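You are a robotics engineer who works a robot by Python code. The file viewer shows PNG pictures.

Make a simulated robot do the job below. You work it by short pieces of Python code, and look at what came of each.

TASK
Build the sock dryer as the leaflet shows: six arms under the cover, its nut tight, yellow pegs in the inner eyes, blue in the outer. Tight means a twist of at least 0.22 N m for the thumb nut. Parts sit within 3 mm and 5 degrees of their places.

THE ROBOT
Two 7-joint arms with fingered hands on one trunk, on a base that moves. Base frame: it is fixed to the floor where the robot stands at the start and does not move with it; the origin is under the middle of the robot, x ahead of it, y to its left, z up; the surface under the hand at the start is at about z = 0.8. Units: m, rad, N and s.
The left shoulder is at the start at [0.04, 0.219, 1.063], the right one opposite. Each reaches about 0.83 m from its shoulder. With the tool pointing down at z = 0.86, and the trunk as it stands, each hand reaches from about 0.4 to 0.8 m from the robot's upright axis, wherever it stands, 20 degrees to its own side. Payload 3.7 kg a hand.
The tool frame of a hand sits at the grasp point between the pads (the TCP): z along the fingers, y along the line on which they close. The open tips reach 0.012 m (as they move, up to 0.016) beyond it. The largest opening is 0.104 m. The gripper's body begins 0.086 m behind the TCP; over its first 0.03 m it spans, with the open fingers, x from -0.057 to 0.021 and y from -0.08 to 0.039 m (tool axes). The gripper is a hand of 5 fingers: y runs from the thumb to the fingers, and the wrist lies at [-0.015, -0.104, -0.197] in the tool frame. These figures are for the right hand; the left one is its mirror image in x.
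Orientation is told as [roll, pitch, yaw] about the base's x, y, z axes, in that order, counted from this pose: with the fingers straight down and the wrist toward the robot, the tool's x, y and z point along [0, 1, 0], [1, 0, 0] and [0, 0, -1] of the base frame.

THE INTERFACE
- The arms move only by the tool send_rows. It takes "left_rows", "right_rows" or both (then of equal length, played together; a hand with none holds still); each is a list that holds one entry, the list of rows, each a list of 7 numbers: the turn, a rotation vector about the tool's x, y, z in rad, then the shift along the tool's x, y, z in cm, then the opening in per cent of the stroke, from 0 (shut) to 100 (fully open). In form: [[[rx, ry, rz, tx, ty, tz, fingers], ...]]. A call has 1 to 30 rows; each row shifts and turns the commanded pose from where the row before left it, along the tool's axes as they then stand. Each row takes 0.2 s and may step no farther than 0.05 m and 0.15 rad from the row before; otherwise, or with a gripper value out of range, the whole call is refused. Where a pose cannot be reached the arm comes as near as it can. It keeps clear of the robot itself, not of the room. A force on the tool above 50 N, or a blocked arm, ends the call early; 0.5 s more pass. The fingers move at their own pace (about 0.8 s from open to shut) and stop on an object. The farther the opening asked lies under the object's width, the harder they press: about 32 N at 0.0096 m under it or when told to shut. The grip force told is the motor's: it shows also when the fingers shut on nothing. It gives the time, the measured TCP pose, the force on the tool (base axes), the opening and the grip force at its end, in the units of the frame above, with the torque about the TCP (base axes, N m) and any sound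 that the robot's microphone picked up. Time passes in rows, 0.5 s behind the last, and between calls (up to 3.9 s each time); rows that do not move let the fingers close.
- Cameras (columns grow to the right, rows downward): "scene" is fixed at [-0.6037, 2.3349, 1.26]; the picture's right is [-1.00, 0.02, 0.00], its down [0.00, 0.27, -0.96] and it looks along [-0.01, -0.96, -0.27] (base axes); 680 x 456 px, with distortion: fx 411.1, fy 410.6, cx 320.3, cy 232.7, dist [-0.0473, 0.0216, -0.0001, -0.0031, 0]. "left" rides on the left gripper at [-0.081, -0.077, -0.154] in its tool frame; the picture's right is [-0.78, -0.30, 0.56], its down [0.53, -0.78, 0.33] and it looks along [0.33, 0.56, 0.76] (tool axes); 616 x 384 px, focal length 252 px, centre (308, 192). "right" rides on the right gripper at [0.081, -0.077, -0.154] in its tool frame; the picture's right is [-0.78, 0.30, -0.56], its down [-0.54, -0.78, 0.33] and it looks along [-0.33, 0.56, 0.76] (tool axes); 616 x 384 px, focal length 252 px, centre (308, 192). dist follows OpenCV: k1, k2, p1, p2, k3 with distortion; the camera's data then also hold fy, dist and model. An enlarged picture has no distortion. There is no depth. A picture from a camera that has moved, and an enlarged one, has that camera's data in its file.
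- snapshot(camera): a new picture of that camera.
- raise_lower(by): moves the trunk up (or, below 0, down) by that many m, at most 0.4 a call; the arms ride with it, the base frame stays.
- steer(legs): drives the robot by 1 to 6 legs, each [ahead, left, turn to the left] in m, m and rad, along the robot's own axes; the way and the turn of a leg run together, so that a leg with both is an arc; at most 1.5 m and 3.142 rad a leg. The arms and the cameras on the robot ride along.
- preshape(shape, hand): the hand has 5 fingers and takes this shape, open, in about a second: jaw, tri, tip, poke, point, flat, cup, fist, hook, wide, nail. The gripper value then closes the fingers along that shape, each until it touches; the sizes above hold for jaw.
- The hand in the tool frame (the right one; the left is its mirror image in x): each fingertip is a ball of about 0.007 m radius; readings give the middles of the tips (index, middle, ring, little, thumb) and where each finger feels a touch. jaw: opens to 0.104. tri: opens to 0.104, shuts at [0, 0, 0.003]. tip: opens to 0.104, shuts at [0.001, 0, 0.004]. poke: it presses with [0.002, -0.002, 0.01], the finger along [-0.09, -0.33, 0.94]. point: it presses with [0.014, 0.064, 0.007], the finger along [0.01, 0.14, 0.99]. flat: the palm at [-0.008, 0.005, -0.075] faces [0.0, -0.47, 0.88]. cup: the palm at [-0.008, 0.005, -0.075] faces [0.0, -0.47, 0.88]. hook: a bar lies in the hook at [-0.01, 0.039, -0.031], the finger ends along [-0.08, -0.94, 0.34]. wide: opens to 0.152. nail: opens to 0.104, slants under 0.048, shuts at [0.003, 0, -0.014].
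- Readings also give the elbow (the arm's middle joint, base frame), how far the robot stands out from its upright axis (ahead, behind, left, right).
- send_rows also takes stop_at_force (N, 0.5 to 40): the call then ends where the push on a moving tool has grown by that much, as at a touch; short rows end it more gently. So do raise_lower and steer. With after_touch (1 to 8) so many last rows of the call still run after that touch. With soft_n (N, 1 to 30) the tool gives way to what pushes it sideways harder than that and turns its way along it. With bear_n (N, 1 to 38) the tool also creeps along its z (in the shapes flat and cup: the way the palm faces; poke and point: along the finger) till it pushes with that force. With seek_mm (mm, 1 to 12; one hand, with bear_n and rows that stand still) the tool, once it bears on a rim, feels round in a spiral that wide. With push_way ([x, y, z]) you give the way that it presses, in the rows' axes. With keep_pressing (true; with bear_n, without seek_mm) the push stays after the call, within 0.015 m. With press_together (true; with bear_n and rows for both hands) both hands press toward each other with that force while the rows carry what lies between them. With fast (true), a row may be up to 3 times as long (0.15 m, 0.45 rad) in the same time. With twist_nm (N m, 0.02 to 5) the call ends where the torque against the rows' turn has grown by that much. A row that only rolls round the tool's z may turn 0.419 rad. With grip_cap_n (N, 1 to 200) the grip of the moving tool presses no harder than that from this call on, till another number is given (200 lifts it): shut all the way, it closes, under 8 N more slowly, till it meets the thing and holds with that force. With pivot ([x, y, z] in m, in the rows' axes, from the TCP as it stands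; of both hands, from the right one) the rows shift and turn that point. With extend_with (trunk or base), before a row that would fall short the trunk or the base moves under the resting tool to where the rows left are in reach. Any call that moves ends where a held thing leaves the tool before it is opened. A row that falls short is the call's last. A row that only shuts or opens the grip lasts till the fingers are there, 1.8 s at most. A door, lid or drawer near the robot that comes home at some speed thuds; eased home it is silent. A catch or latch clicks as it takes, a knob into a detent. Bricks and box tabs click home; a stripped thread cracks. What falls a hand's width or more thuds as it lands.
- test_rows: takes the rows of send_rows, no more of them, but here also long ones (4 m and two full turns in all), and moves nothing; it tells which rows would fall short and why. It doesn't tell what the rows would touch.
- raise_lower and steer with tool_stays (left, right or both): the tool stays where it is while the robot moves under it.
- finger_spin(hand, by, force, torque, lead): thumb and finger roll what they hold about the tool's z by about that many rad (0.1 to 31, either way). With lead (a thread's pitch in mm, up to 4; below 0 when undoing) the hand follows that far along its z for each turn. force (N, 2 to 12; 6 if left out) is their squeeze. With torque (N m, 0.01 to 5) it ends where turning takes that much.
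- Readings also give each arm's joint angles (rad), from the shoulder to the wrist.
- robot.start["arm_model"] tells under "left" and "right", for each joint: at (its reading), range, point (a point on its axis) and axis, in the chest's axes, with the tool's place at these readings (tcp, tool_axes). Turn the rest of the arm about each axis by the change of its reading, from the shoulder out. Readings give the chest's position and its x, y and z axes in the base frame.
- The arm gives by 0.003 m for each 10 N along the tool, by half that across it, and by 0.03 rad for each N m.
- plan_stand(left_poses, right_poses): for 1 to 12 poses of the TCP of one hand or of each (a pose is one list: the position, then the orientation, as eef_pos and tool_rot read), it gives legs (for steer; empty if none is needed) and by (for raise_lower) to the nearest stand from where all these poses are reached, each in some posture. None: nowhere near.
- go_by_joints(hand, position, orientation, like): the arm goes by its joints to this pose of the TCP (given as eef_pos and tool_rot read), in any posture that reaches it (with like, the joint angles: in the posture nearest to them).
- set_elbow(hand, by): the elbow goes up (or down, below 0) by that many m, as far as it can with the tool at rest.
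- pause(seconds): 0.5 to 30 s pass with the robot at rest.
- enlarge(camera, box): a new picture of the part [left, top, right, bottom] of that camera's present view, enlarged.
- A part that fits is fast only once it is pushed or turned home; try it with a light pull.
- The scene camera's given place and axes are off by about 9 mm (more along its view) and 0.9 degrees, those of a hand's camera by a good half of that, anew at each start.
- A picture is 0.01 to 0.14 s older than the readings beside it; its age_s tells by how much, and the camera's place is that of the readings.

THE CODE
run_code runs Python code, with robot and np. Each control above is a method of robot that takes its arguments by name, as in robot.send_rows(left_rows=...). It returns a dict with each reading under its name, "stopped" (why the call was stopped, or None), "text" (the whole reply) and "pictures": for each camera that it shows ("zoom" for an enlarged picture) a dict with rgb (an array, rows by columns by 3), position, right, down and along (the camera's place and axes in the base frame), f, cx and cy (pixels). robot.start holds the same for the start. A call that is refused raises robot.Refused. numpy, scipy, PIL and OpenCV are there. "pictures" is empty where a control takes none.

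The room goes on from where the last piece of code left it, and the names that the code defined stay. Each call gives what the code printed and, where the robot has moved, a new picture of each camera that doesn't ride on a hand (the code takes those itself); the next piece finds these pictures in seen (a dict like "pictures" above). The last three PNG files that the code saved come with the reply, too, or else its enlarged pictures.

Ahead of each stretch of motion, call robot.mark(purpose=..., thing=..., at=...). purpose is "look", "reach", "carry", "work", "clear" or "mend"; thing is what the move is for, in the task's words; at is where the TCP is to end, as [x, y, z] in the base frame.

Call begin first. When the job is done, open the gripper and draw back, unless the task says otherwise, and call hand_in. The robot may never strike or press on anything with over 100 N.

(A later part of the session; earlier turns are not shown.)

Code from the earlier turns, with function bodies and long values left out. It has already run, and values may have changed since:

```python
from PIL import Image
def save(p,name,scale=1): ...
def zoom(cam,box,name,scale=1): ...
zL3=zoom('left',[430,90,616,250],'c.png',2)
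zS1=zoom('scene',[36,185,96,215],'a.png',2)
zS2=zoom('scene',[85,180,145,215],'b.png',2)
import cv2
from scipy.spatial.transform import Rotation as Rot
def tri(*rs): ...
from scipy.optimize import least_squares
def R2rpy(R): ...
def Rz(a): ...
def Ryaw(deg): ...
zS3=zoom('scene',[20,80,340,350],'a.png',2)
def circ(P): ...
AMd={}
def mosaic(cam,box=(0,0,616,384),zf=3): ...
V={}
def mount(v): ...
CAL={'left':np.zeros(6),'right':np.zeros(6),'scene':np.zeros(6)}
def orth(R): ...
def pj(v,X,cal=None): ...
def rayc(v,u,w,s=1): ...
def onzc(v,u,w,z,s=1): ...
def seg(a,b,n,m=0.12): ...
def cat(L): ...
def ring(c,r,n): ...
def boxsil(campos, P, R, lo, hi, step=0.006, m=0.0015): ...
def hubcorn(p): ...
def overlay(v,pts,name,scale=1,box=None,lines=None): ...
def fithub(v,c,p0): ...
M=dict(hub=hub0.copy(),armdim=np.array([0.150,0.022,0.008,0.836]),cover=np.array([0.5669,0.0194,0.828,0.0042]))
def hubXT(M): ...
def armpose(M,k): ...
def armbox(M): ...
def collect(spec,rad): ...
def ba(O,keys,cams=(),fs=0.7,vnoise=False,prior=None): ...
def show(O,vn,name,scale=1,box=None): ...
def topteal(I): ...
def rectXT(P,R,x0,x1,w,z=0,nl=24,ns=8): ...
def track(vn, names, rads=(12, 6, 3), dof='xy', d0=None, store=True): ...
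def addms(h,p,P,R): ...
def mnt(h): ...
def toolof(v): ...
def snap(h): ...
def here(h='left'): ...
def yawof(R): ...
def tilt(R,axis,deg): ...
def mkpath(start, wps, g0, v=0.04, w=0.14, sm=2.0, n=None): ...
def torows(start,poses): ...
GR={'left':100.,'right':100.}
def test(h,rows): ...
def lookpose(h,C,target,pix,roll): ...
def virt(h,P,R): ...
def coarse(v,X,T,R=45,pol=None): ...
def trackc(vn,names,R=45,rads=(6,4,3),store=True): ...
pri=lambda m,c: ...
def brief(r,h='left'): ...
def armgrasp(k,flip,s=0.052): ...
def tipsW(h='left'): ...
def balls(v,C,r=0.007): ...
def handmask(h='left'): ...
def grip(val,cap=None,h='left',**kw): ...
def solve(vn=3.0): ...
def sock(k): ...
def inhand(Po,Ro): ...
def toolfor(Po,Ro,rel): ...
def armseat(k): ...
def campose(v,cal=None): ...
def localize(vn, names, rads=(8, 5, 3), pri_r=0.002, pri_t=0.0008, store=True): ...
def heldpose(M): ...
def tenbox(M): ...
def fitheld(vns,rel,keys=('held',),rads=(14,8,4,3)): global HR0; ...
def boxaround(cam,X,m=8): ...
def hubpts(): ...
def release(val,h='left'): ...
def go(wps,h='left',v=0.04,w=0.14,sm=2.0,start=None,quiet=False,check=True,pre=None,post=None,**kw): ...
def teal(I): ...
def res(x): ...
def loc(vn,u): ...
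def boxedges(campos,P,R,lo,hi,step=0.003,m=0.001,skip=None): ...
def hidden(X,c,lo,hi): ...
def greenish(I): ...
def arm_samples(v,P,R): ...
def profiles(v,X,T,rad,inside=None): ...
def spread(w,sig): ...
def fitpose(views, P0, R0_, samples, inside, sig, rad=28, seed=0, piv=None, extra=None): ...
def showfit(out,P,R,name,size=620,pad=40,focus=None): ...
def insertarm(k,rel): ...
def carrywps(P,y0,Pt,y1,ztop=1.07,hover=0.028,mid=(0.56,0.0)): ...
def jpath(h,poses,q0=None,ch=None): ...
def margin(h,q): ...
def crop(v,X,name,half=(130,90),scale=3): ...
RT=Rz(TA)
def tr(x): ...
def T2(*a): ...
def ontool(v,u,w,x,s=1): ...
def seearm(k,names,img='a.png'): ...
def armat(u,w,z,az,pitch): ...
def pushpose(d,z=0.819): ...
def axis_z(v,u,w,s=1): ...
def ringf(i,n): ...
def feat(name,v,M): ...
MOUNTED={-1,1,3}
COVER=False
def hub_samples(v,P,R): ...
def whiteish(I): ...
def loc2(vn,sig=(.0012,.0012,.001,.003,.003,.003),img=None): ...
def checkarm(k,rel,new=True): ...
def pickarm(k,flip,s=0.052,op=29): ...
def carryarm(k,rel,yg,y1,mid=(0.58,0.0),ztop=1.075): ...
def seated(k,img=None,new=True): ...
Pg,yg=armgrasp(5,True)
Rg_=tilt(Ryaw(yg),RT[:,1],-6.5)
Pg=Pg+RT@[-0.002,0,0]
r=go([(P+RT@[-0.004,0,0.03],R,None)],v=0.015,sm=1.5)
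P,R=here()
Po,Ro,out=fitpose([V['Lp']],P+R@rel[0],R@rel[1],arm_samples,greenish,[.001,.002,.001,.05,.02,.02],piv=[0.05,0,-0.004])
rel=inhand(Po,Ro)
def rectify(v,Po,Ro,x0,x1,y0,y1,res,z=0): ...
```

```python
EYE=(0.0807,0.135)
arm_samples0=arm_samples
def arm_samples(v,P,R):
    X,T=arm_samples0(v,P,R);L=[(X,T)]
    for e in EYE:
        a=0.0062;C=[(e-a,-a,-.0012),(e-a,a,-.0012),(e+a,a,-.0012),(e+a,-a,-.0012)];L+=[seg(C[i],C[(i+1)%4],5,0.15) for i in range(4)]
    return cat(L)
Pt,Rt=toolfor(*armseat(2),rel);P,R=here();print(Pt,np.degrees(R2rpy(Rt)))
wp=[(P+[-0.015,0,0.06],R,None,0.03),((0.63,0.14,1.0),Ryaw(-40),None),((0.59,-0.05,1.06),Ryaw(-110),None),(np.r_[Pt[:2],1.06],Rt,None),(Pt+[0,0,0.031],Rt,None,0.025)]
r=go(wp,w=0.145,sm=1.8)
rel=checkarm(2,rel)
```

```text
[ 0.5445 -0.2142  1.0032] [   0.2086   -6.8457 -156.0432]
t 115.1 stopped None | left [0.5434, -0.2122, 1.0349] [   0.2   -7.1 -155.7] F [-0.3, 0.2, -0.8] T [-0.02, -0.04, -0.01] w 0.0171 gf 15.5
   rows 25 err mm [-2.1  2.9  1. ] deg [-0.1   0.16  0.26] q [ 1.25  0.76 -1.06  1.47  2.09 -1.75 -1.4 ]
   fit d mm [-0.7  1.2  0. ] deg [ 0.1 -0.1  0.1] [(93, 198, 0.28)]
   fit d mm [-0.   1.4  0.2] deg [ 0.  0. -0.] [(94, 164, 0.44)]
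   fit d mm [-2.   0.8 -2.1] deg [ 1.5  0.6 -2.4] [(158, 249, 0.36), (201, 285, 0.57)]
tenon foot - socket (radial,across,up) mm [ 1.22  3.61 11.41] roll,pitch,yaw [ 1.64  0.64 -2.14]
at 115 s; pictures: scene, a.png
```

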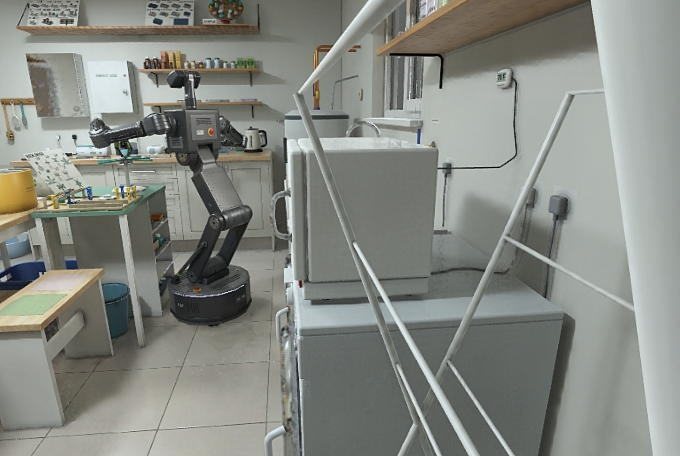

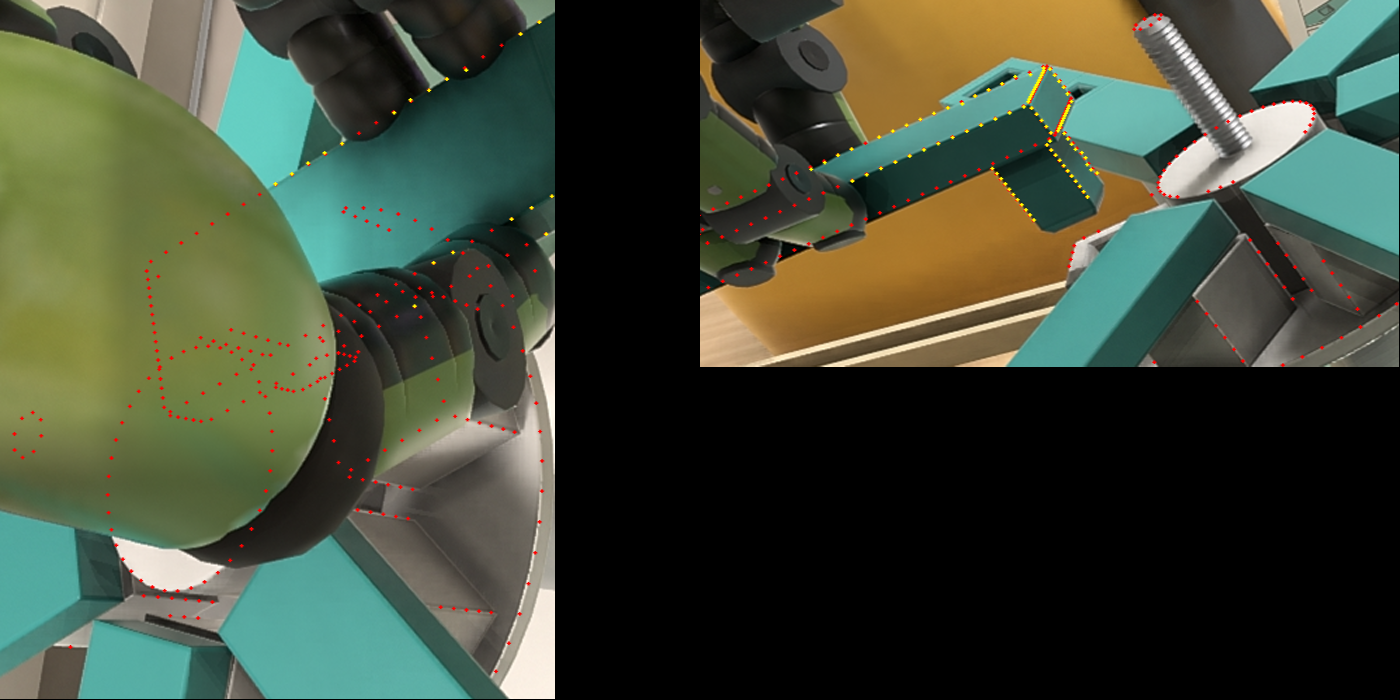

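```python
d=insertarm(2,rel)
V['Rc']=mosaic('right',boxaround('right',hubpts(),25),6);save(V['Rc'],'a.png',1.0)
```

```text
t 117.0 stopped None | left [0.5443, -0.2133, 1.0071] [  -0.3   -5.4 -154.2] F [-0.9, 1.3, 3.8] T [-0.02, -0.01, 0.0] w 0.0171 gf 16.0
   rows 8 err mm [ 1.2 -1.1  0.7] deg [ 0.   -0.28 -0.55] q [ 1.21  0.76 -1.08  1.48  2.03 -1.7  -1.4 ]
   height over seat mm 0.4
at 117 s; pictures: scene, a.png
```

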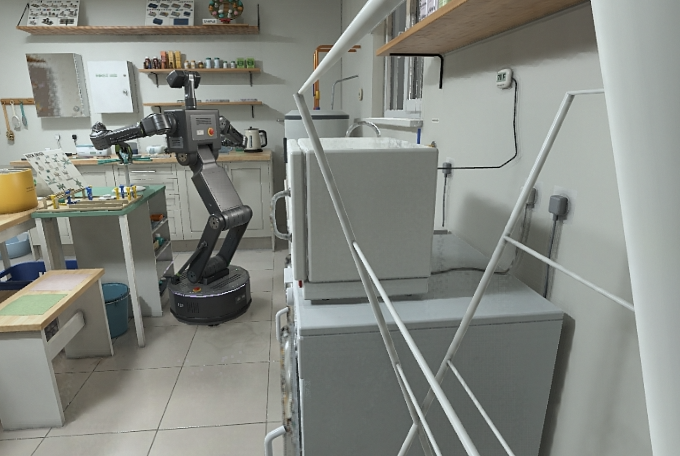

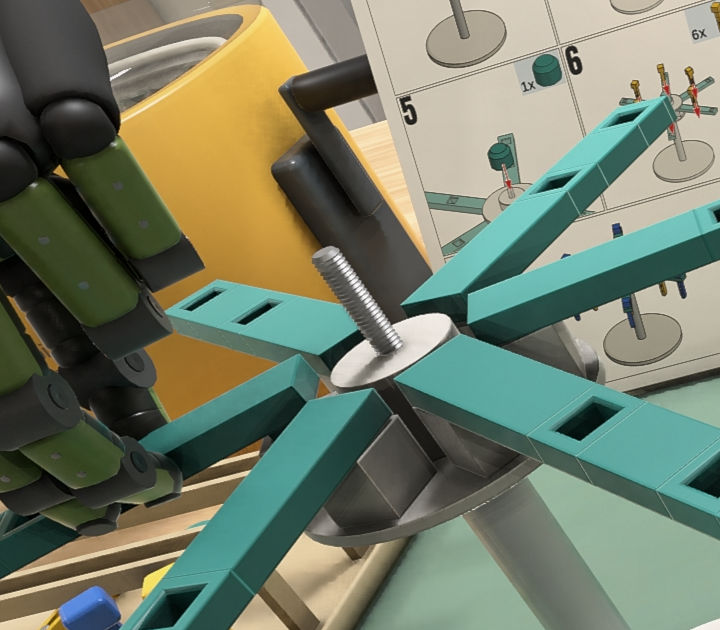

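```python
MOUNTED.add(2)
x,e=tri(rayc(zL3,564,202,2),rayc(V['L2b'],794,607,1.1),rayc(V['R2'],716,398,1.2));print(x,e)
M['cov']=np.array([x[0],x[1],x[2],0.0045,0.020,0.050,x[2]-0.012])
feat2=feat
def feat(name,v,M):
    if name=='c0':return (lambda M:ring(M['cov'][:3],M['cov'][3],20)),None
    if name=='c1':return (lambda M:ring(M['cov'][:3],M['cov'][4],40)),None
    if name=='c2':return (lambda M:ring(np.r_[M['cov'][:2],M['cov'][6]],M['cov'][5],60)),None
    return feat2(name,v,M)
for rad in(10,6,4,3):
    O=collect({vn:['c0','c1','c2'] for vn in('L0','L1','L2b','R0','R1','R2')},rad);R_,_=ba(O,['cov'],fs=1.0,vnoise=5.0)
print(M['cov'],[float(np.median(np.abs(r)).round(2)) for r in R_])
u=pj(V['R2'],M['cov'][:3])[0];show(O,'R2','a.png',3.5,(u[0]-110,u[1]-80,u[0]+140,u[1]+120))
```

```text
[0.5696 0.0237 0.829 ] [0.0002 0.0002 0.0001]
[0.5702 0.0245 0.8268 0.0045 0.0197 0.0479 0.8136] [0.7, 0.46, 0.4, 0.35, 0.39, 0.18, 0.44, 0.36, 0.3, 0.27, 0.76, 0.5, 0.65, 0.39, 0.34, 0.31, 0.55, 0.32]
at 117 s; pictures: a.png
```

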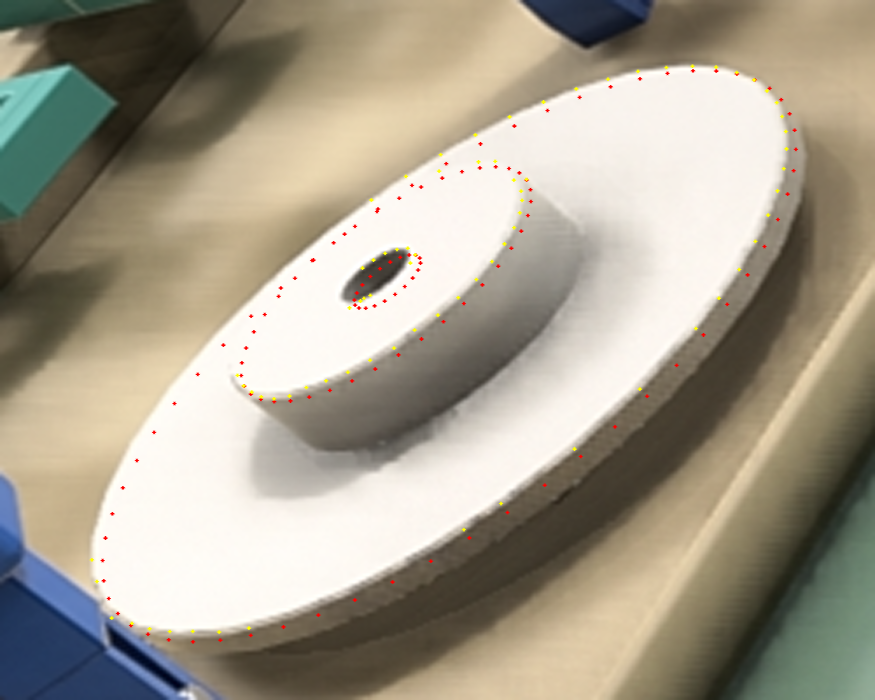

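```python
Pc=np.array([0.570,0.024,0.827]);P,R=here()
robot.mark(purpose='reach',thing='cover',at=Pc.round(3).tolist())
r=go([(P+[0,0,0.02],R,30,0.015),(P+[0,0,0.05],R,32),((0.565,-0.03,1.04),Ryaw(-115),48),(Pc+[0,0,0.10],Ryaw(-92),50),(Pc+[0,0,0.03],Ryaw(-90),50,0.03)],pre=27)
V['Lk']=mosaic('left',(250,130,500,384),4);V['Rk']=mosaic('right',(80,215,165,285),6)
z=zoom('scene',[85,190,125,212],'b.png',1.6)
for rad in(10,6,4,3):
    O=collect({vn:['c0','c1','c2'] for vn in('Lk','L0','L2b','R0','R2')},rad);R_,_=ba(O,['cov'],fs=1.0,vnoise=5.0)
print(M['cov']);show(O,'Lk','a.png',0.9);print(r['left_fingertips']);seated(2);
```

```text
t 122.4 stopped None | left [0.5675, 0.0248, 0.8557] [ -0.2  -0.1 -90. ] F [-0.2, 0.2, -0.9] T [0.01, 0.01, 0.02] w 0.0507 gf 0.1
   rows 16 err mm [-3.3  0.2 -1.4] deg [-0.04  0.08 -0.  ] q [ 0.69  1.59 -1.27  1.81  2.2  -0.67 -1.32]
[0.5698 0.0238 0.8284 0.0045 0.0196 0.0477 0.8152]
[[-0.0093, 0.0325, 0.0034], [0.009, 0.0328, 0.0042], [0.0249, -0.007, -0.0557], [0.0361, -0.0082, -0.062], [0.0, -0.0345, 0.0031]]
   fit d mm [ 0.1  1.1 -1.4] deg [-0.   0.1 -0.1] [(83, 157, 0.49)]
   fit d mm [0.6 0.3 1.6] deg [-0.4  0.5  0.1] [(193, 284, 0.24)]
arm 2 root off mm [0.8 0.3 3.1] rpy [-0.4  3.3  0.1]
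at 122 s; pictures: scene, b.png, a.png
```

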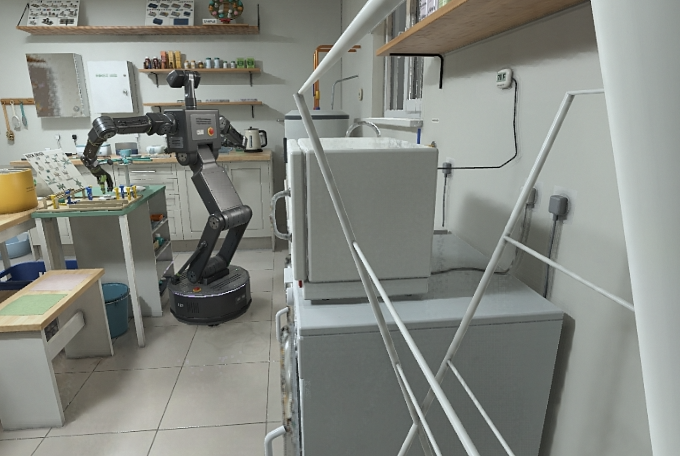

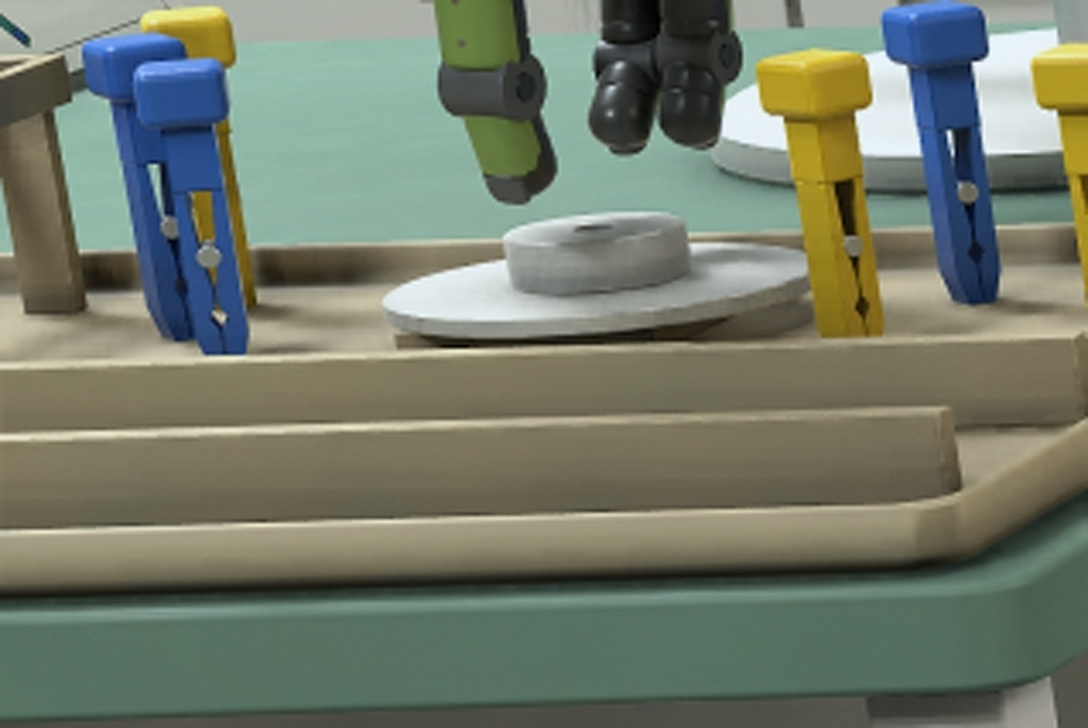

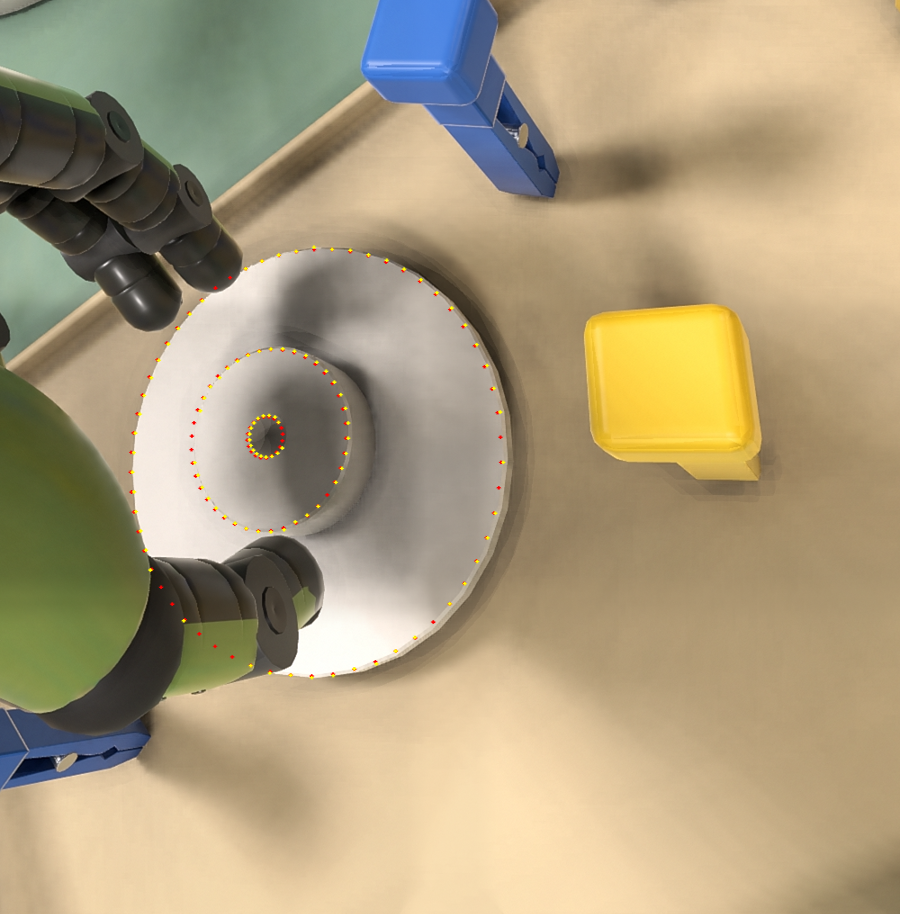

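```python
def cov_samples(v,P,R):
    # origin: middle of the boss's top
    c=R.T@(campose(v)[0]-P);L=[ring([0,0,0],0.0045,16),ring([0,0,-0.0003],0.0197,44),ring([0,0,-0.0132],0.0477,80)]
    x,t=ring([0,0,-0.0165],0.048,80);near=(x[:,:2]@c[:2])>0.048**2+0.001;L.append((x[near],t[near]))
    x,t=ring([0,0,-0.0122],0.020,44);near=(x[:,:2]@c[:2])>0.02**2+0.0003;L.append((x[near],t[near]))
    return cat(L)
Po,Ro,out=fitpose([V['Lk']],M['cov'][:3].copy(),np.eye(3),cov_samples,None,[.002,.002,.0002,.001,.001,.001],rad=20);print(Po)
Pg=np.r_[Po[:2],0.8290]+[0,0.0005,0]
r=go([(Pg+[0,0,0.015],Ryaw(-90),48,0.01),(Pg,Ryaw(-90),48)],v=0.007,sm=1,stop_at_force=4)
r=grip(0,12)
V['Lk']=mosaic('left',(250,130,480,360),4)
Po,Ro,out=fitpose([V['Lk']],Po,np.eye(3),cov_samples,None,[.002,.002,.0006,.01,.01,.001],rad=20);showfit(out,Po,Ro,'a.png',700);rel=inhand(Po,Ro);print(rel[0])
```

```text
fit d mm [-1.1  0.5  0.5] deg [-0. -0. -0.] [(150, 180, 0.54)]
[0.5688 0.0243 0.8289]
t 124.0 stopped None | left [0.5694, 0.024, 0.8298] [ -0.2  -0.2 -90. ] F [-0.9, -0.2, 2.3] T [-0.04, -0.01, 0.02] w 0.0499 gf 0.0
   rows 5 err mm [ 1.7 -0.4  1.5] deg [-0.14  0.04 -0.03] q [ 0.66  1.54 -1.29  1.75  2.22 -0.63 -1.38]
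t 124.7 stopped None | left [0.5693, 0.0245, 0.83] [ -0.2   0.1 -90. ] F [0.6, -0.5, 2.0] T [0.03, 0.02, -0.03] w 0.0366 gf 0.1
   tips [[-0.0086, 0.0236, 0.0043], [0.0087, 0.0241, 0.0035], [0.0249, -0.007, -0.0557], [0.0361, -0.0082, -0.062], [0.0, -0.0278, 0.0024]]
   fit d mm [1.7 0.7 2.1] deg [ 0.1 -0.3  0. ] [(136, 179, 0.63)]
[-0.      0.0003  0.0006]
at 125 s; pictures: scene, a.png
```

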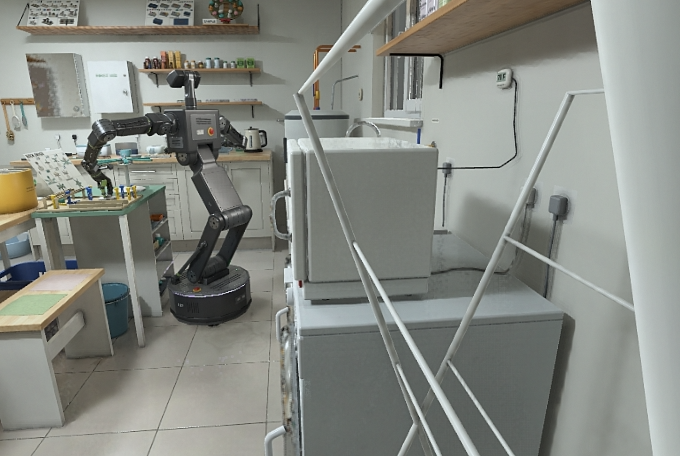

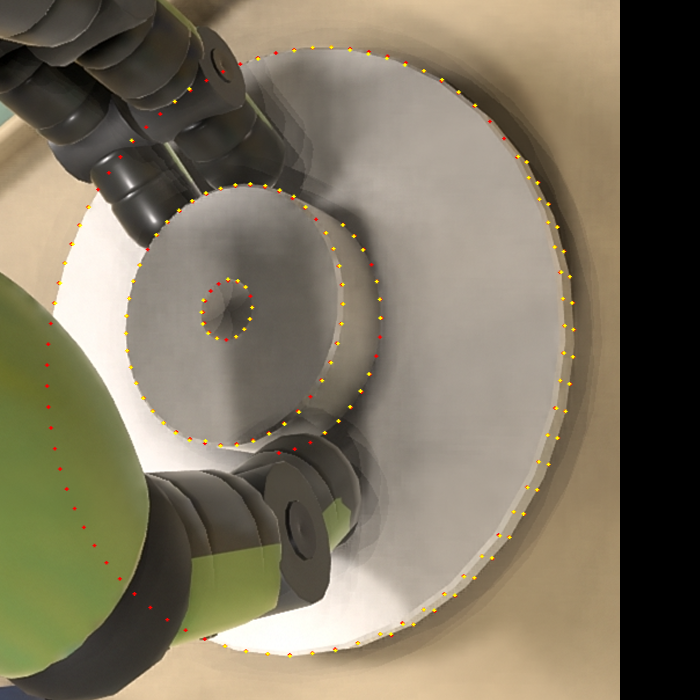

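```python
r=robot.send_rows(left_rows=[[[0,0,0,0,0,0,0]]*2]);brief(r);print(r['left_fingertips']);print(r['text'][-300:])
```

```text
t 125.5 stopped None | left [0.5694, 0.0245, 0.8297] [ -0.2   0.1 -90. ] F [0.0, 0.5, 1.8] T [0.06, 0.03, -0.01] w 0.0324 gf 11.4
[[-0.0085, 0.021, 0.0039], [0.0098, 0.0223, 0.0042], [0.0242, -0.0071, -0.0602], [0.0367, -0.0061, -0.0661], [0.0001, -0.0254, 0.003]]
the tool's z of: [2.618, -0.349]
trunk travel left (down, up): [-0.454, 0.017]
robot x, y, heading: [0.0805, -0.1523, -0.519]
stands out: [0.511, 0.302, 0.592, 0.574]
chest position: [0.0804, -0.1496, 1.2184]
chest axes: [[0.8657, -0.5005, -0.0009], [0.5005, 0.8657, -0.0003], [0.0009, -0.0002, 1.0]]
at 126 s; pictures: scene
```

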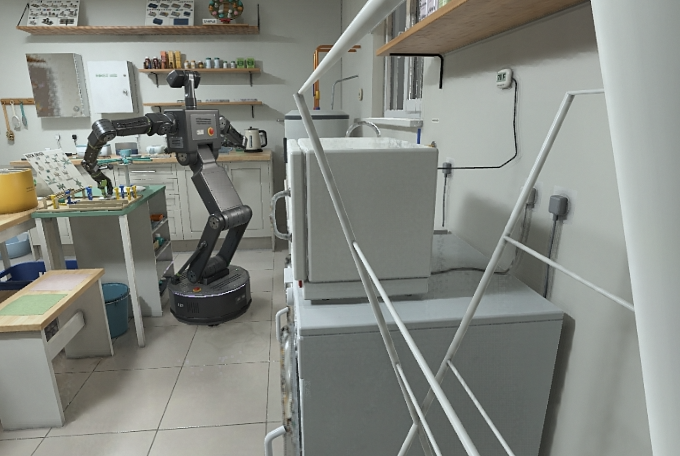

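```python
P,R=here();Pt=np.r_[M['hub'][:2],1.019]-R@rel[0]
robot.mark(purpose='carry',thing='cover',at=Pt.round(3).tolist())
r=go([(P+[0,0,0.09],R,None,0.03),((0.575,-0.06,1.05),R,None),(np.r_[Pt[:2],1.085]+[0,0.03,0],R,None),(Pt+[0,0,0.042],R,None,0.02)])
ARMP={}
def dryer_samples(v,P,R):
    X,T=hub_samples(v,P,R);L=[(X,T)]
    for k,(Pa,Ra) in ARMP.items():
        x,t=arm_samples(v,Pa,Ra);ok=(x[:,2]>-0.009)&(x[:,0]>(0.035 if COVER else -1));L.append(((Pa+x[ok]@Ra.T-M['hub'][:3])[::2],(t[ok]@Ra.T)[::2]))
    return cat(L)
def checkcover(rel):
    P,R=here();Po=P+R@rel[0];Ro=R@rel[1];X=np.r_[hubpts(),ring(Po,0.05,12)[0]]
    V['Lc']=mosaic('left',boxaround('left',X,60),4);V['Rc']=mosaic('right',boxaround('right',X,10),6)
    loc2('Lc');loc2('Rc',(.0008,.0008,.0008,.002,.002,.002))
    Po,Ro,out=fitpose([V['Lc'],V['Rc']],Po,Ro,cov_samples,None,[.002,.002,.0015,.03,.03,.001],rad=22)
    print('hole foot - stud top mm',((Po+Ro@[0,0,-0.0165]-np.r_[M['hub'][:2],1.034])*1000).round(2),'tilt',np.degrees(Ro[:2,2]).round(2))
    out=[(v,np.r_[Xl,(hub_samples(v,M['hub'][:3],np.eye(3))[0]+M['hub'][:3]-Po)@Ro],m,o) for v,Xl,m,o in out]
    showfit(out,Po,Ro,'a.png',700,50,focus=np.r_[ring([0,0,0],0.05,12)[0],ring([0,0,-0.09],0.05,12)[0]])
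    return inhand(Po,Ro)
rel=checkcover(rel)
```

```text
t 129.8 stopped None | left [0.5795, -0.2817, 1.0586] [  0.1   0.  -89.6] F [0.1, -0.4, -1.6] T [0.02, 0.01, 0.0] w 0.0321 gf 11.4
   rows 16 err mm [-0.3 -1.8 -2.6] deg [0.06 0.02 0.39] q [ 1.29  0.81 -1.05  1.77  1.53 -1.27 -0.15]
   fit d mm [ 0.2 -0.5  0. ] deg [0.2 0.1 0. ] [(43, 150, 0.24)]
   fit d mm [0.2 1.5 0.2] deg [-0.   0.1 -0. ] [(80, 157, 0.37)]
   fit d mm [-0.8  0.8 -0.3] deg [-0.  -0.9 -0. ] [(128, 179, 0.72), (123, 197, 0.54)]
hole foot - stud top mm [-0.74 -0.96  7.59] tilt [-1.18 -0.22]
at 130 s; pictures: scene, a.png
```

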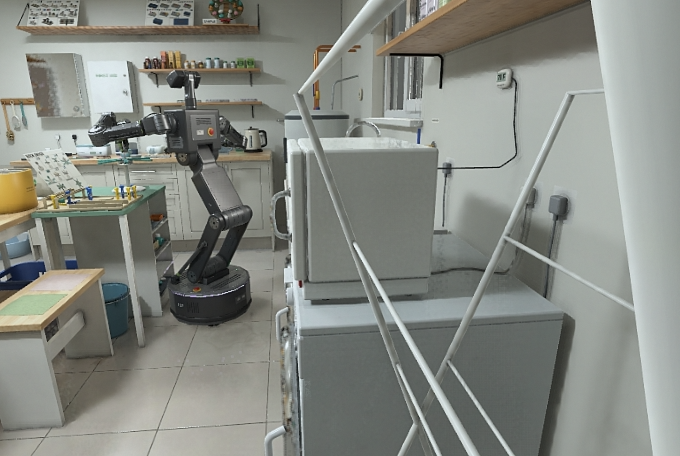

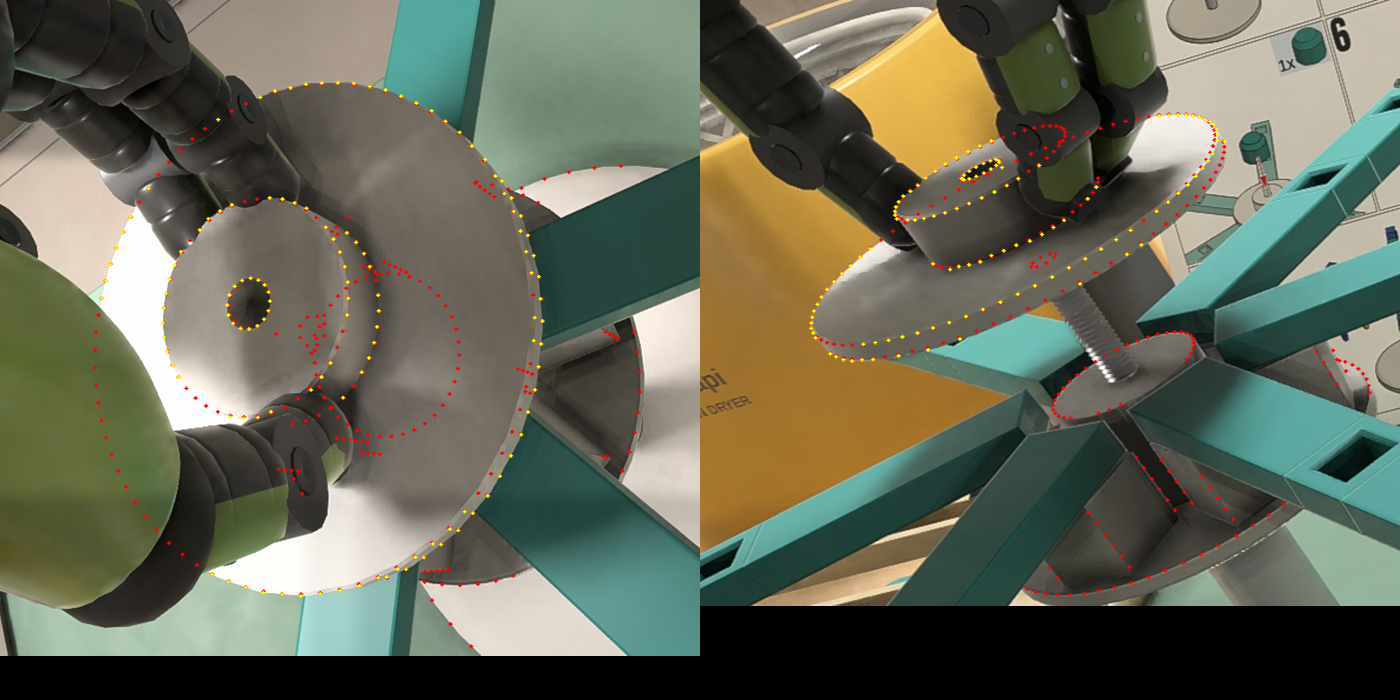

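```python
def upright(rel):
    P,R=here();Ro=R@rel[1];a=np.cross(Ro[:,2],[0,0,1]);return Rot.from_rotvec(a).as_matrix()@Ro
Pt,Rt=toolfor(np.r_[M['hub'][:2],1.019],upright(rel),rel)
r=go([(Pt+[0,0,0.034],Rt,None,0.003),(Pt+[0,0,0.026],Rt,None,0.004),(Pt+[0,0,-0.0005],Rt,None)],v=0.005,sm=1,stop_at_force=6)
print('over seat',((here()[0]-Pt)*1000).round(1))
V['Rc']=mosaic('right',boxaround('right',hubpts(),25),6);save(V['Rc'],'a.png',1.2)
```

```text
t 132.3 stopped None | left [0.5799, -0.2798, 1.0236] [ -0.9  -0.5 -89.7] F [-0.2, 1.0, 4.3] T [0.02, -0.01, 0.02] w 0.0321 gf 11.8
   rows 11 err mm [1.3 0.5 2.3] deg [-0.27 -0.32 -0.05] q [ 1.21  0.82 -1.06  1.76  1.5  -1.2  -0.19]
over seat [1.3 0.5 1.8]
at 132 s; pictures: scene, a.png
```

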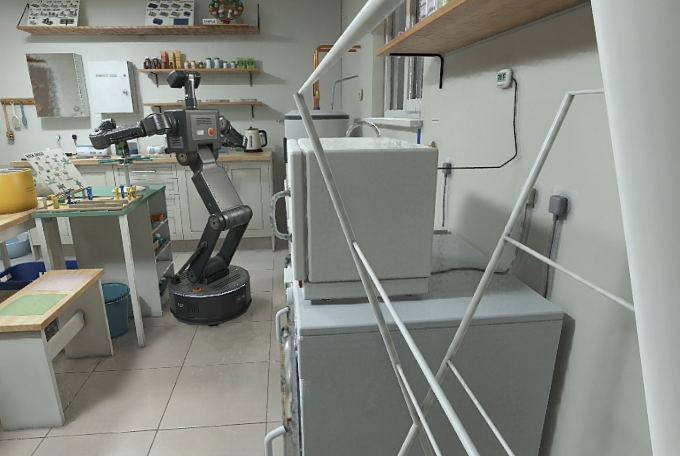

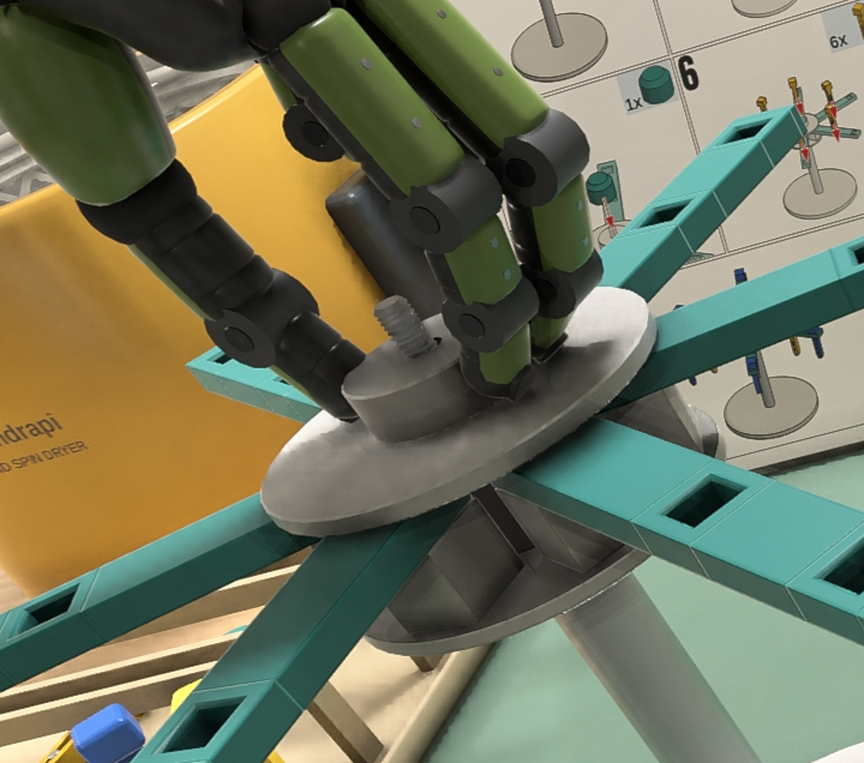

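```python
robot.mark(purpose='work',thing='cover',at=Pt.round(3).tolist())
r=robot.send_rows(left_rows=[[[0,0,0,0,0,0,0]]*4],bear_n=16);brief(r)
print('over seat',((here()[0]-Pt)*1000).round(1))
COVER=True
V['Rs']=mosaic('right',(20,90,320,260),5);loc2('Rs',(.0008,.0008,.0008,.002,.002,.002))
for k in(-2,-1,0,1,2,3):ARMP[k]=seated(k,new=False)
save(V['Rs'],'a.png',0.8)
```

```text
t 133.2 stopped None | left [0.5806, -0.281, 1.0218] [ -0.9  -0.3 -89.6] F [-1.9, 2.2, 14.7] T [0.35, 0.05, -0.01] w 0.032 gf 11.8
over seat [1.1 0.8 2.3]
   fit d mm [-0.6  1.   0.2] deg [-0.   0.2 -0. ] [(98, 125, 0.34)]
   fit d mm [ 0.1 -0.2  1.5] deg [-0.1  0.6  0.2] [(198, 265, 0.26)]
arm -2 root off mm [ 0.2 -0.2  1.6] rpy [-0.1  0.6  0.2]
   fit d mm [-0.  -0.   0.5] deg [ 0.3 -0.2 -1. ] [(183, 259, 0.57)]
arm -1 root off mm [-0.   0.1  0.4] rpy [ 0.3 -0.2 -1. ]
   fit d mm [ 0.  -0.1  0.4] deg [ 0.6 -0.1 -0.3] [(147, 283, 0.38)]
arm 0 root off mm [-0.  -0.1  0.4] rpy [ 0.6 -0.1 -0.3]
   fit d mm [-0.   0.1 -0.8] deg [ 2.7 -0.7  0.4] [(82, 283, 0.51)]
arm 1 root off mm [-0.1 -0.3 -1. ] rpy [ 2.7 -0.7  0.4]
   fit d mm [0.2 0.1 1. ] deg [-0.6  0.2 -0.2] [(161, 281, 0.48)]
arm 2 root off mm [0.3 0.2 1.1] rpy [-0.6  0.2 -0.2]
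   fit d mm [0.1 0.2 0.3] deg [-1.2  0.1 -0.4] [(197, 278, 0.54)]
arm 3 root off mm [0.1 0.4 0.3] rpy [-1.2  0.1 -0.4]
at 133 s; pictures: scene, a.png
```

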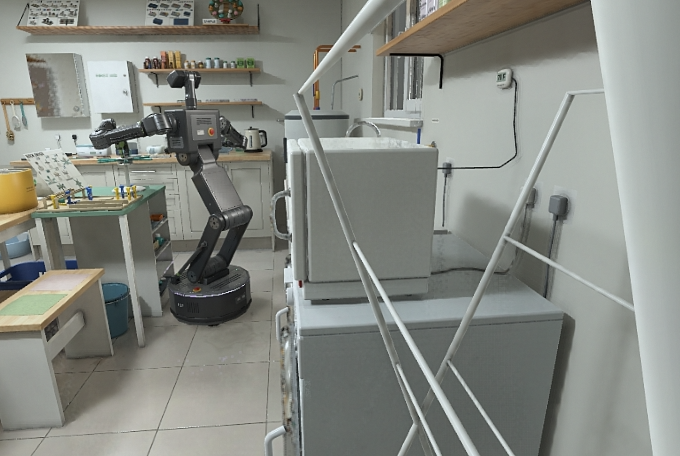

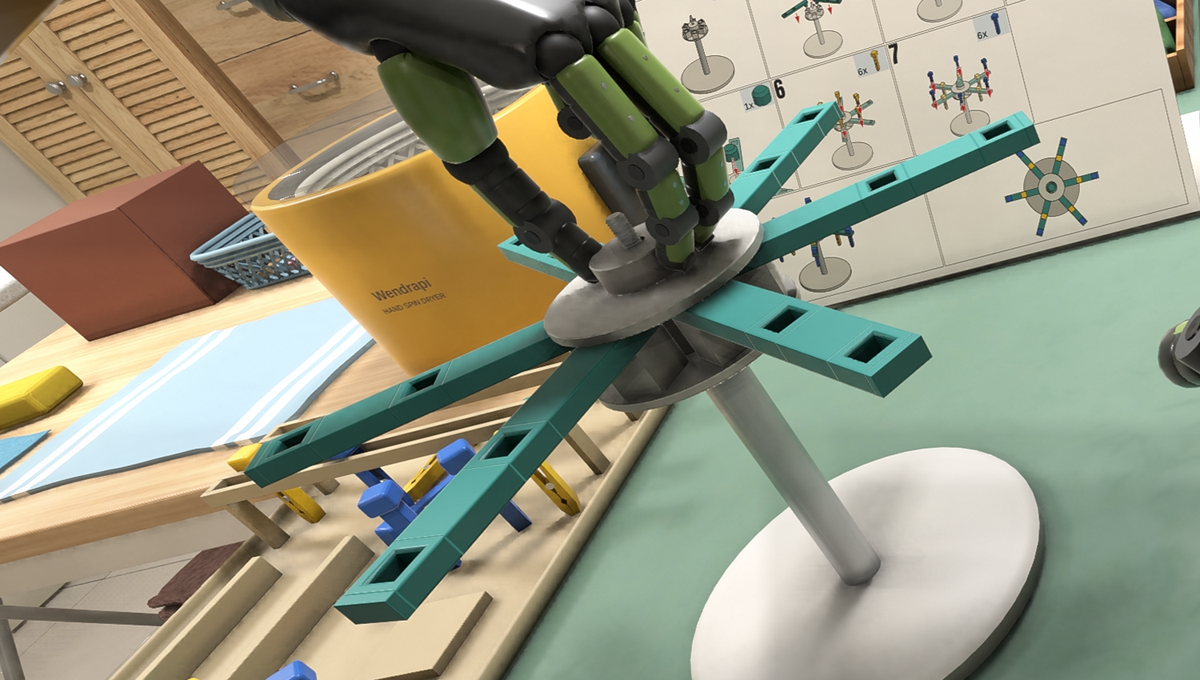

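```python
pp=[(V['S2'],np.array([345,197])/2.5,np.r_[M['hub'][:2],1.034]),(zS2,np.array([501,402])/2,M['cov'][:3])]
A0={k:np.array([0.4581+0.04587*(k-1),0.2608+0.00347*(k-1),-1.4945]) for k in range(6)}
def apt(k,x):return np.r_[A0[k][:2],0.8334]+Rz(A0[k][2])@np.array(x)
pp+=[(zS2,np.array(u)/2,apt(k,x)) for u,k,x in[((648,569),0,(0,.011,0)),((747,570),0,(0,-.011,0)),((978,442),0,(.15,-.011,0)),((232,578),2,(0,.011,0)),((331,578),2,(0,-.011,0)),((589,452),2,(.15,-.011,0))]]
pp+=[(zS1,np.array(u)/2,apt(k,x)) for u,k,x in[((714,545),5,(0,.011,0)),((815,545),5,(0,-.011,0)),((1110,416),5,(.15,-.011,0))]]
pp+=[(zS1,np.array((864,192))/2,RT@[0.7696,-0.0695,0.8665])]
def res(c):return np.r_[np.concatenate([(pj(v,X,{'scene':c})[0]-u)*2466/v['f'] for v,u,X in pp]),0.5*c/np.r_[[0.012]*3,[0.007]*3]]
s=least_squares(res,np.zeros(6),x_scale=1e-3);CAL['scene']=s.x;print(s.x,s.fun[:-6].round(1))
zS3['cam']='scene'
print('cabinet foot',onzc(zS3,625,793,0,2),onzc(zS3,672,690,0,2),'leg',onzc(zS3,566,893,0,2))
print('base top',circ([onzc(zS3,*u,z,2) for u in[(663,722),(700,752),(790,764),(900,748),(950,705)]]) if (z:=0.2) else 0,circ([onzc(zS3,*u,0.22,2) for u in[(663,722),(700,752),(790,764),(900,748),(950,705)]]))
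for z in(0.18,0.2,0.22):print(z,circ([onzc(V['L0'],*u,z,0.75) for u in[(703,1150),(722,1052),(795,978),(900,947)]])[:2])
print('right wrist',here('right')[0]+here('right')[1]@AMd['right']['w'])
```

```text
[-0.0124 -0.0014  0.0092  0.0068  0.0004 -0.0026] [-0.7 -0.3  0.6  1.1 -0.1  0.3 -0.1 -0.7  0.2  0.1 -0.2  1.   0.   0.2  0.4  0.1 -0.2 -0.3 -0.4 -1.   0.8 -0.5 -0.3  0. ]
cabinet foot [ 0.3949 -0.0952  0.    ] [ 0.465  -0.6012  0.    ] leg [0.3679 0.2659 0.    ]
base top (array([ 0.0002, -0.0662]), np.float64(0.26767063686675513), array([ 0.0073, -0.0075, -0.0071,  0.014 , -0.0075])) (array([-0.0113, -0.0208]), np.float64(0.2626217927103362), array([ 0.0071, -0.0074, -0.007 ,  0.0138, -0.0073]))
0.18 (array([0.0443, 0.0178]), np.float64(0.22705982302142055))
0.2 (array([0.0505, 0.0202]), np.float64(0.22269459660244875))
0.22 (array([0.0568, 0.0225]), np.float64(0.21832937018347698))
right wrist [ 0.1928 -0.6613  1.1006]
at 133 s; pictures: none, as the robot has not moved
```

```python
P,R=here()
robot.mark(purpose='clear',thing='cover',at=[0.60,-0.2,1.085])
r=go([(P+[0,0,0.03],R,55,0.02),((0.59,-0.26,1.08),Ryaw(-88),70),((0.61,-0.19,1.085),Ryaw(-86),90)],pre=48)
robot.mark(purpose='reach',thing='thumb nut',at=[0.8,0.093,0.82])
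r=brief(robot.preshape(shape='tip',hand='left'));GR['left']=100;print(r['left_fingertips'])
P,R=here();X=P+np.array([[x,y,z] for x in(-.04,.06) for y in(-.08,.08) for z in(-.13,.02)])@R.T
hR=mosaic('right',boxaround('right',X,0),5);hS=mosaic('scene',boxaround('scene',X,0),6);hL=mosaic('left',(150,100,450,384),3)
save(hR,'a.png',1);save(hS,'b.png',3);save(hL,'c.png',1)
```

```text
t 136.2 stopped None | left [0.6096, -0.1886, 1.0765] [ -0.6   0.2 -86.3] F [0.0, 0.0, 0.2] T [0.01, -0.03, 0.01] w 0.0959 gf 0.0
   rows 8 err mm [ 0.3  0.4 -9.2] deg [ 0.17  0.44 -0.18] q [ 1.23  1.04 -0.94  1.79  1.66 -1.32 -0.28]
t 137.1 stopped None | left [0.6095, -0.1883, 1.0765] [ -0.6   0.2 -86.3] F [0.3, 1.0, -0.3] T [0.0, 0.01, 0.01] w 0.0954 gf 0.0
[[0.0003, 0.0557, 0.0037], [0.0091, -0.0025, -0.0466], [0.0252, -0.0072, -0.0553], [0.0356, -0.008, -0.0625], [0.0001, -0.059, 0.0018]]
at 141 s; pictures: scene, a.png, b.png, c.png
```

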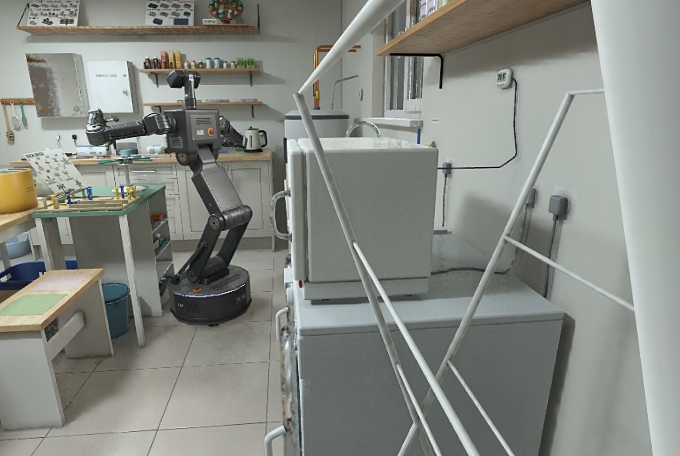

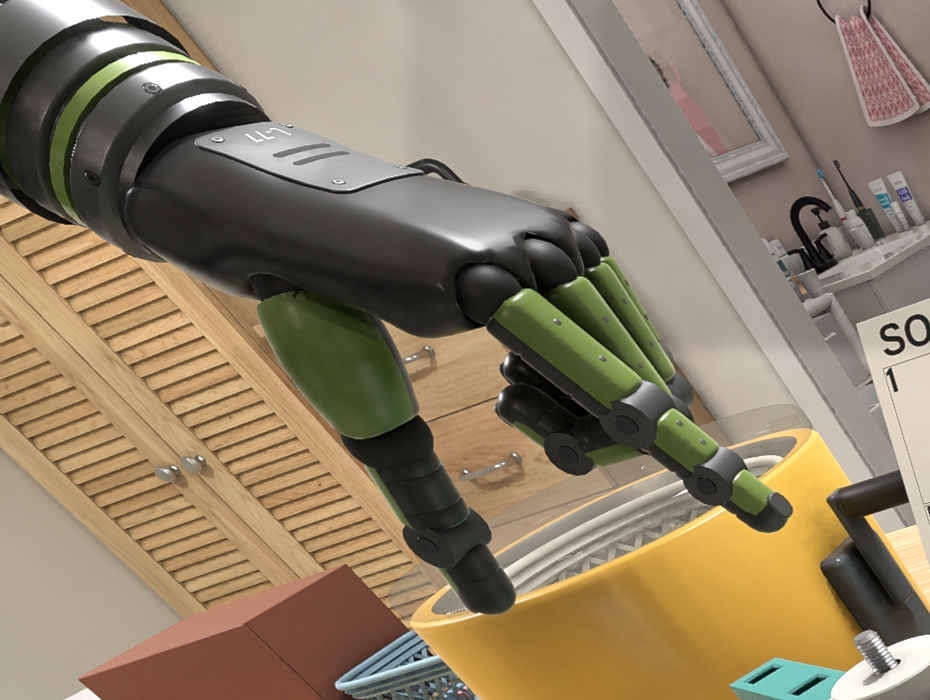

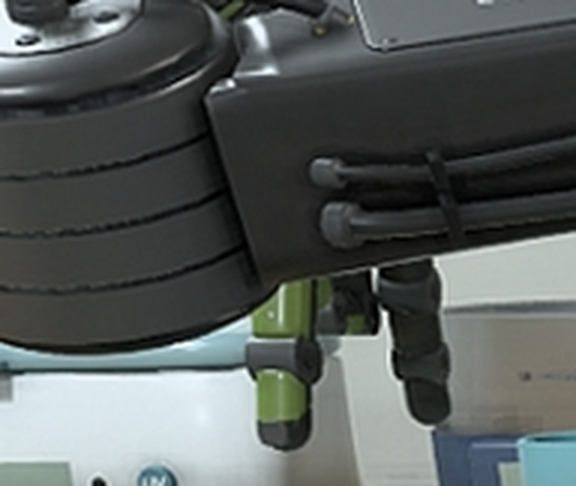

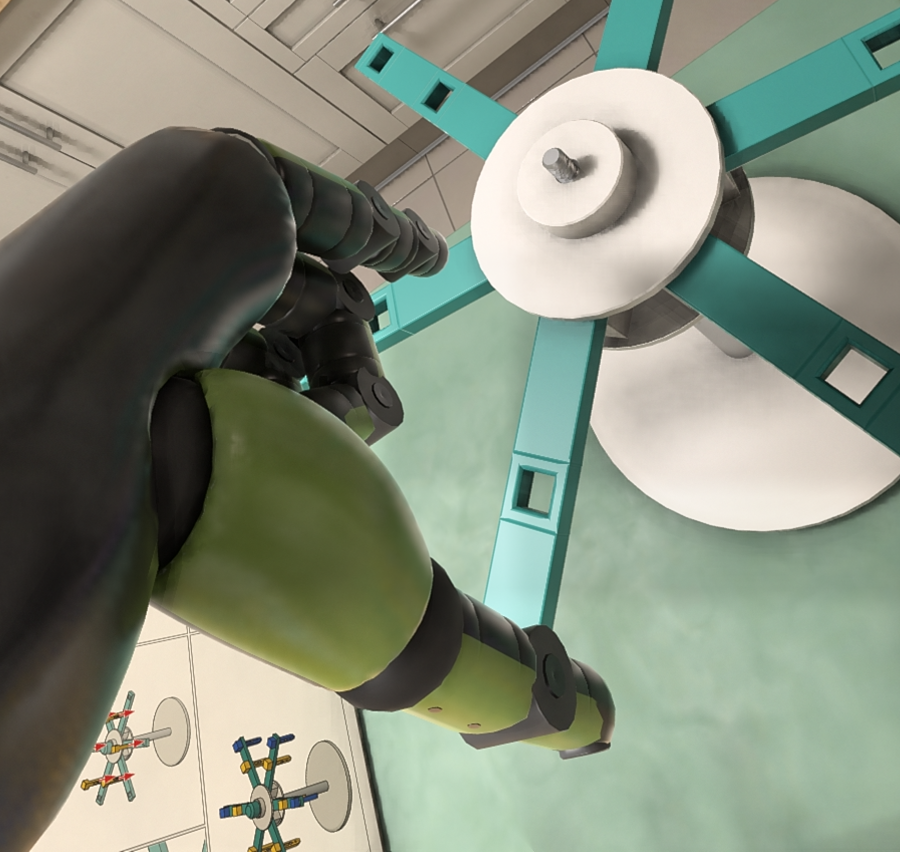

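```python
P,R=here()
def TT(a,b):
    x,e=tri(rayc(hR,*a),rayc(hL,*b));return (R.T@(x-P)).round(4),e.round(4)
print('index PIP',TT((622,430),(378,207)));print('index DIP',TT((707,487),(420,233)));print('thumb IP',TT((425,548),(552,670)));print('mid DIP',TT((569,454),(380,392)))
for n,u,y in[('MCP ball c',(487,293),0.025),('MCP ball L',(457,290),0.025),('bulb L',(268,340),-0.032),('bulb R',(405,370),-0.032),('MP L',(345,440),-0.045),('MP R',(432,440),-0.045),('wrist flange a',(262,115),-0.06),('b',(140,255),-0.06)]:
    o,d=rayc(hR,*u);o=R.T@(o-P);d=R.T@d;print(n,(o+d*(y-o[1])/d[1]).round(4))
def pxsize(px,X):return px/hR['f']*((X-campose(hR)[0])@campose(hR)[1][:,2])
print('bulb dia',pxsize(122,P+R@[0,-.035,-.07]),'MP dia',pxsize(85,P+R@[0,-.045,-.045]),'shaft',pxsize(66,P+R@[0,-.05,-.03]),'MCP',pxsize(62,P+R@[-.008,.025,-.07]),'flange',pxsize(190,P+R@[0.01,-.06,-.13]))
o,d=rayc(hR,340,365);o2,d2=rayc(hL,290,530);print('bulb centre',R.T@(tri((o,d),(o2,d2))[0]-P))
print('MP centre',R.T@(tri(rayc(hR,388,443),rayc(hL,395,620))[0]-P))
```

```text
index PIP (array([-0.0148,  0.0415, -0.0341]), array([0.002, 0.002]))
index DIP (array([-0.0095,  0.0501, -0.0098]), array([0.0012, 0.0012]))
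thumb IP (array([-0.0113, -0.0554, -0.0184]), array([0.0017, 0.0017]))
mid DIP (array([ 0.0013,  0.0041, -0.0295]), array([0.0011, 0.0011]))
MCP ball c [-0.0088  0.025  -0.0767]
MCP ball L [-0.0178  0.025  -0.0799]
bulb L [-0.0272 -0.032  -0.0845]
bulb R [ 0.0056 -0.032  -0.0651]
MP L [-0.0182 -0.045  -0.0544]
MP R [ 0.0084 -0.045  -0.0443]
wrist flange a [ 0.0557 -0.06   -0.1393]
b [-0.0154 -0.06   -0.1133]
bulb dia 0.03836058765021879 MP dia 0.027867367327047175 shaft 0.022159025116086997 MCP 0.018591575622345525 flange 0.05628763769026383
bulb centre [-0.0099 -0.0339 -0.0736]
MP centre [-0.0053 -0.0442 -0.0498]
at 143 s; pictures: none, as the robot has not moved
```

```python
pR=mosaic('right',(20,255,125,335),6);save(pR,'a.png',2)
cP=crop(V['L0'],[0.49,0.0,0.85],'b.png',(150,120),4)
```

```text
at 146 s; pictures: a.png, b.png
```

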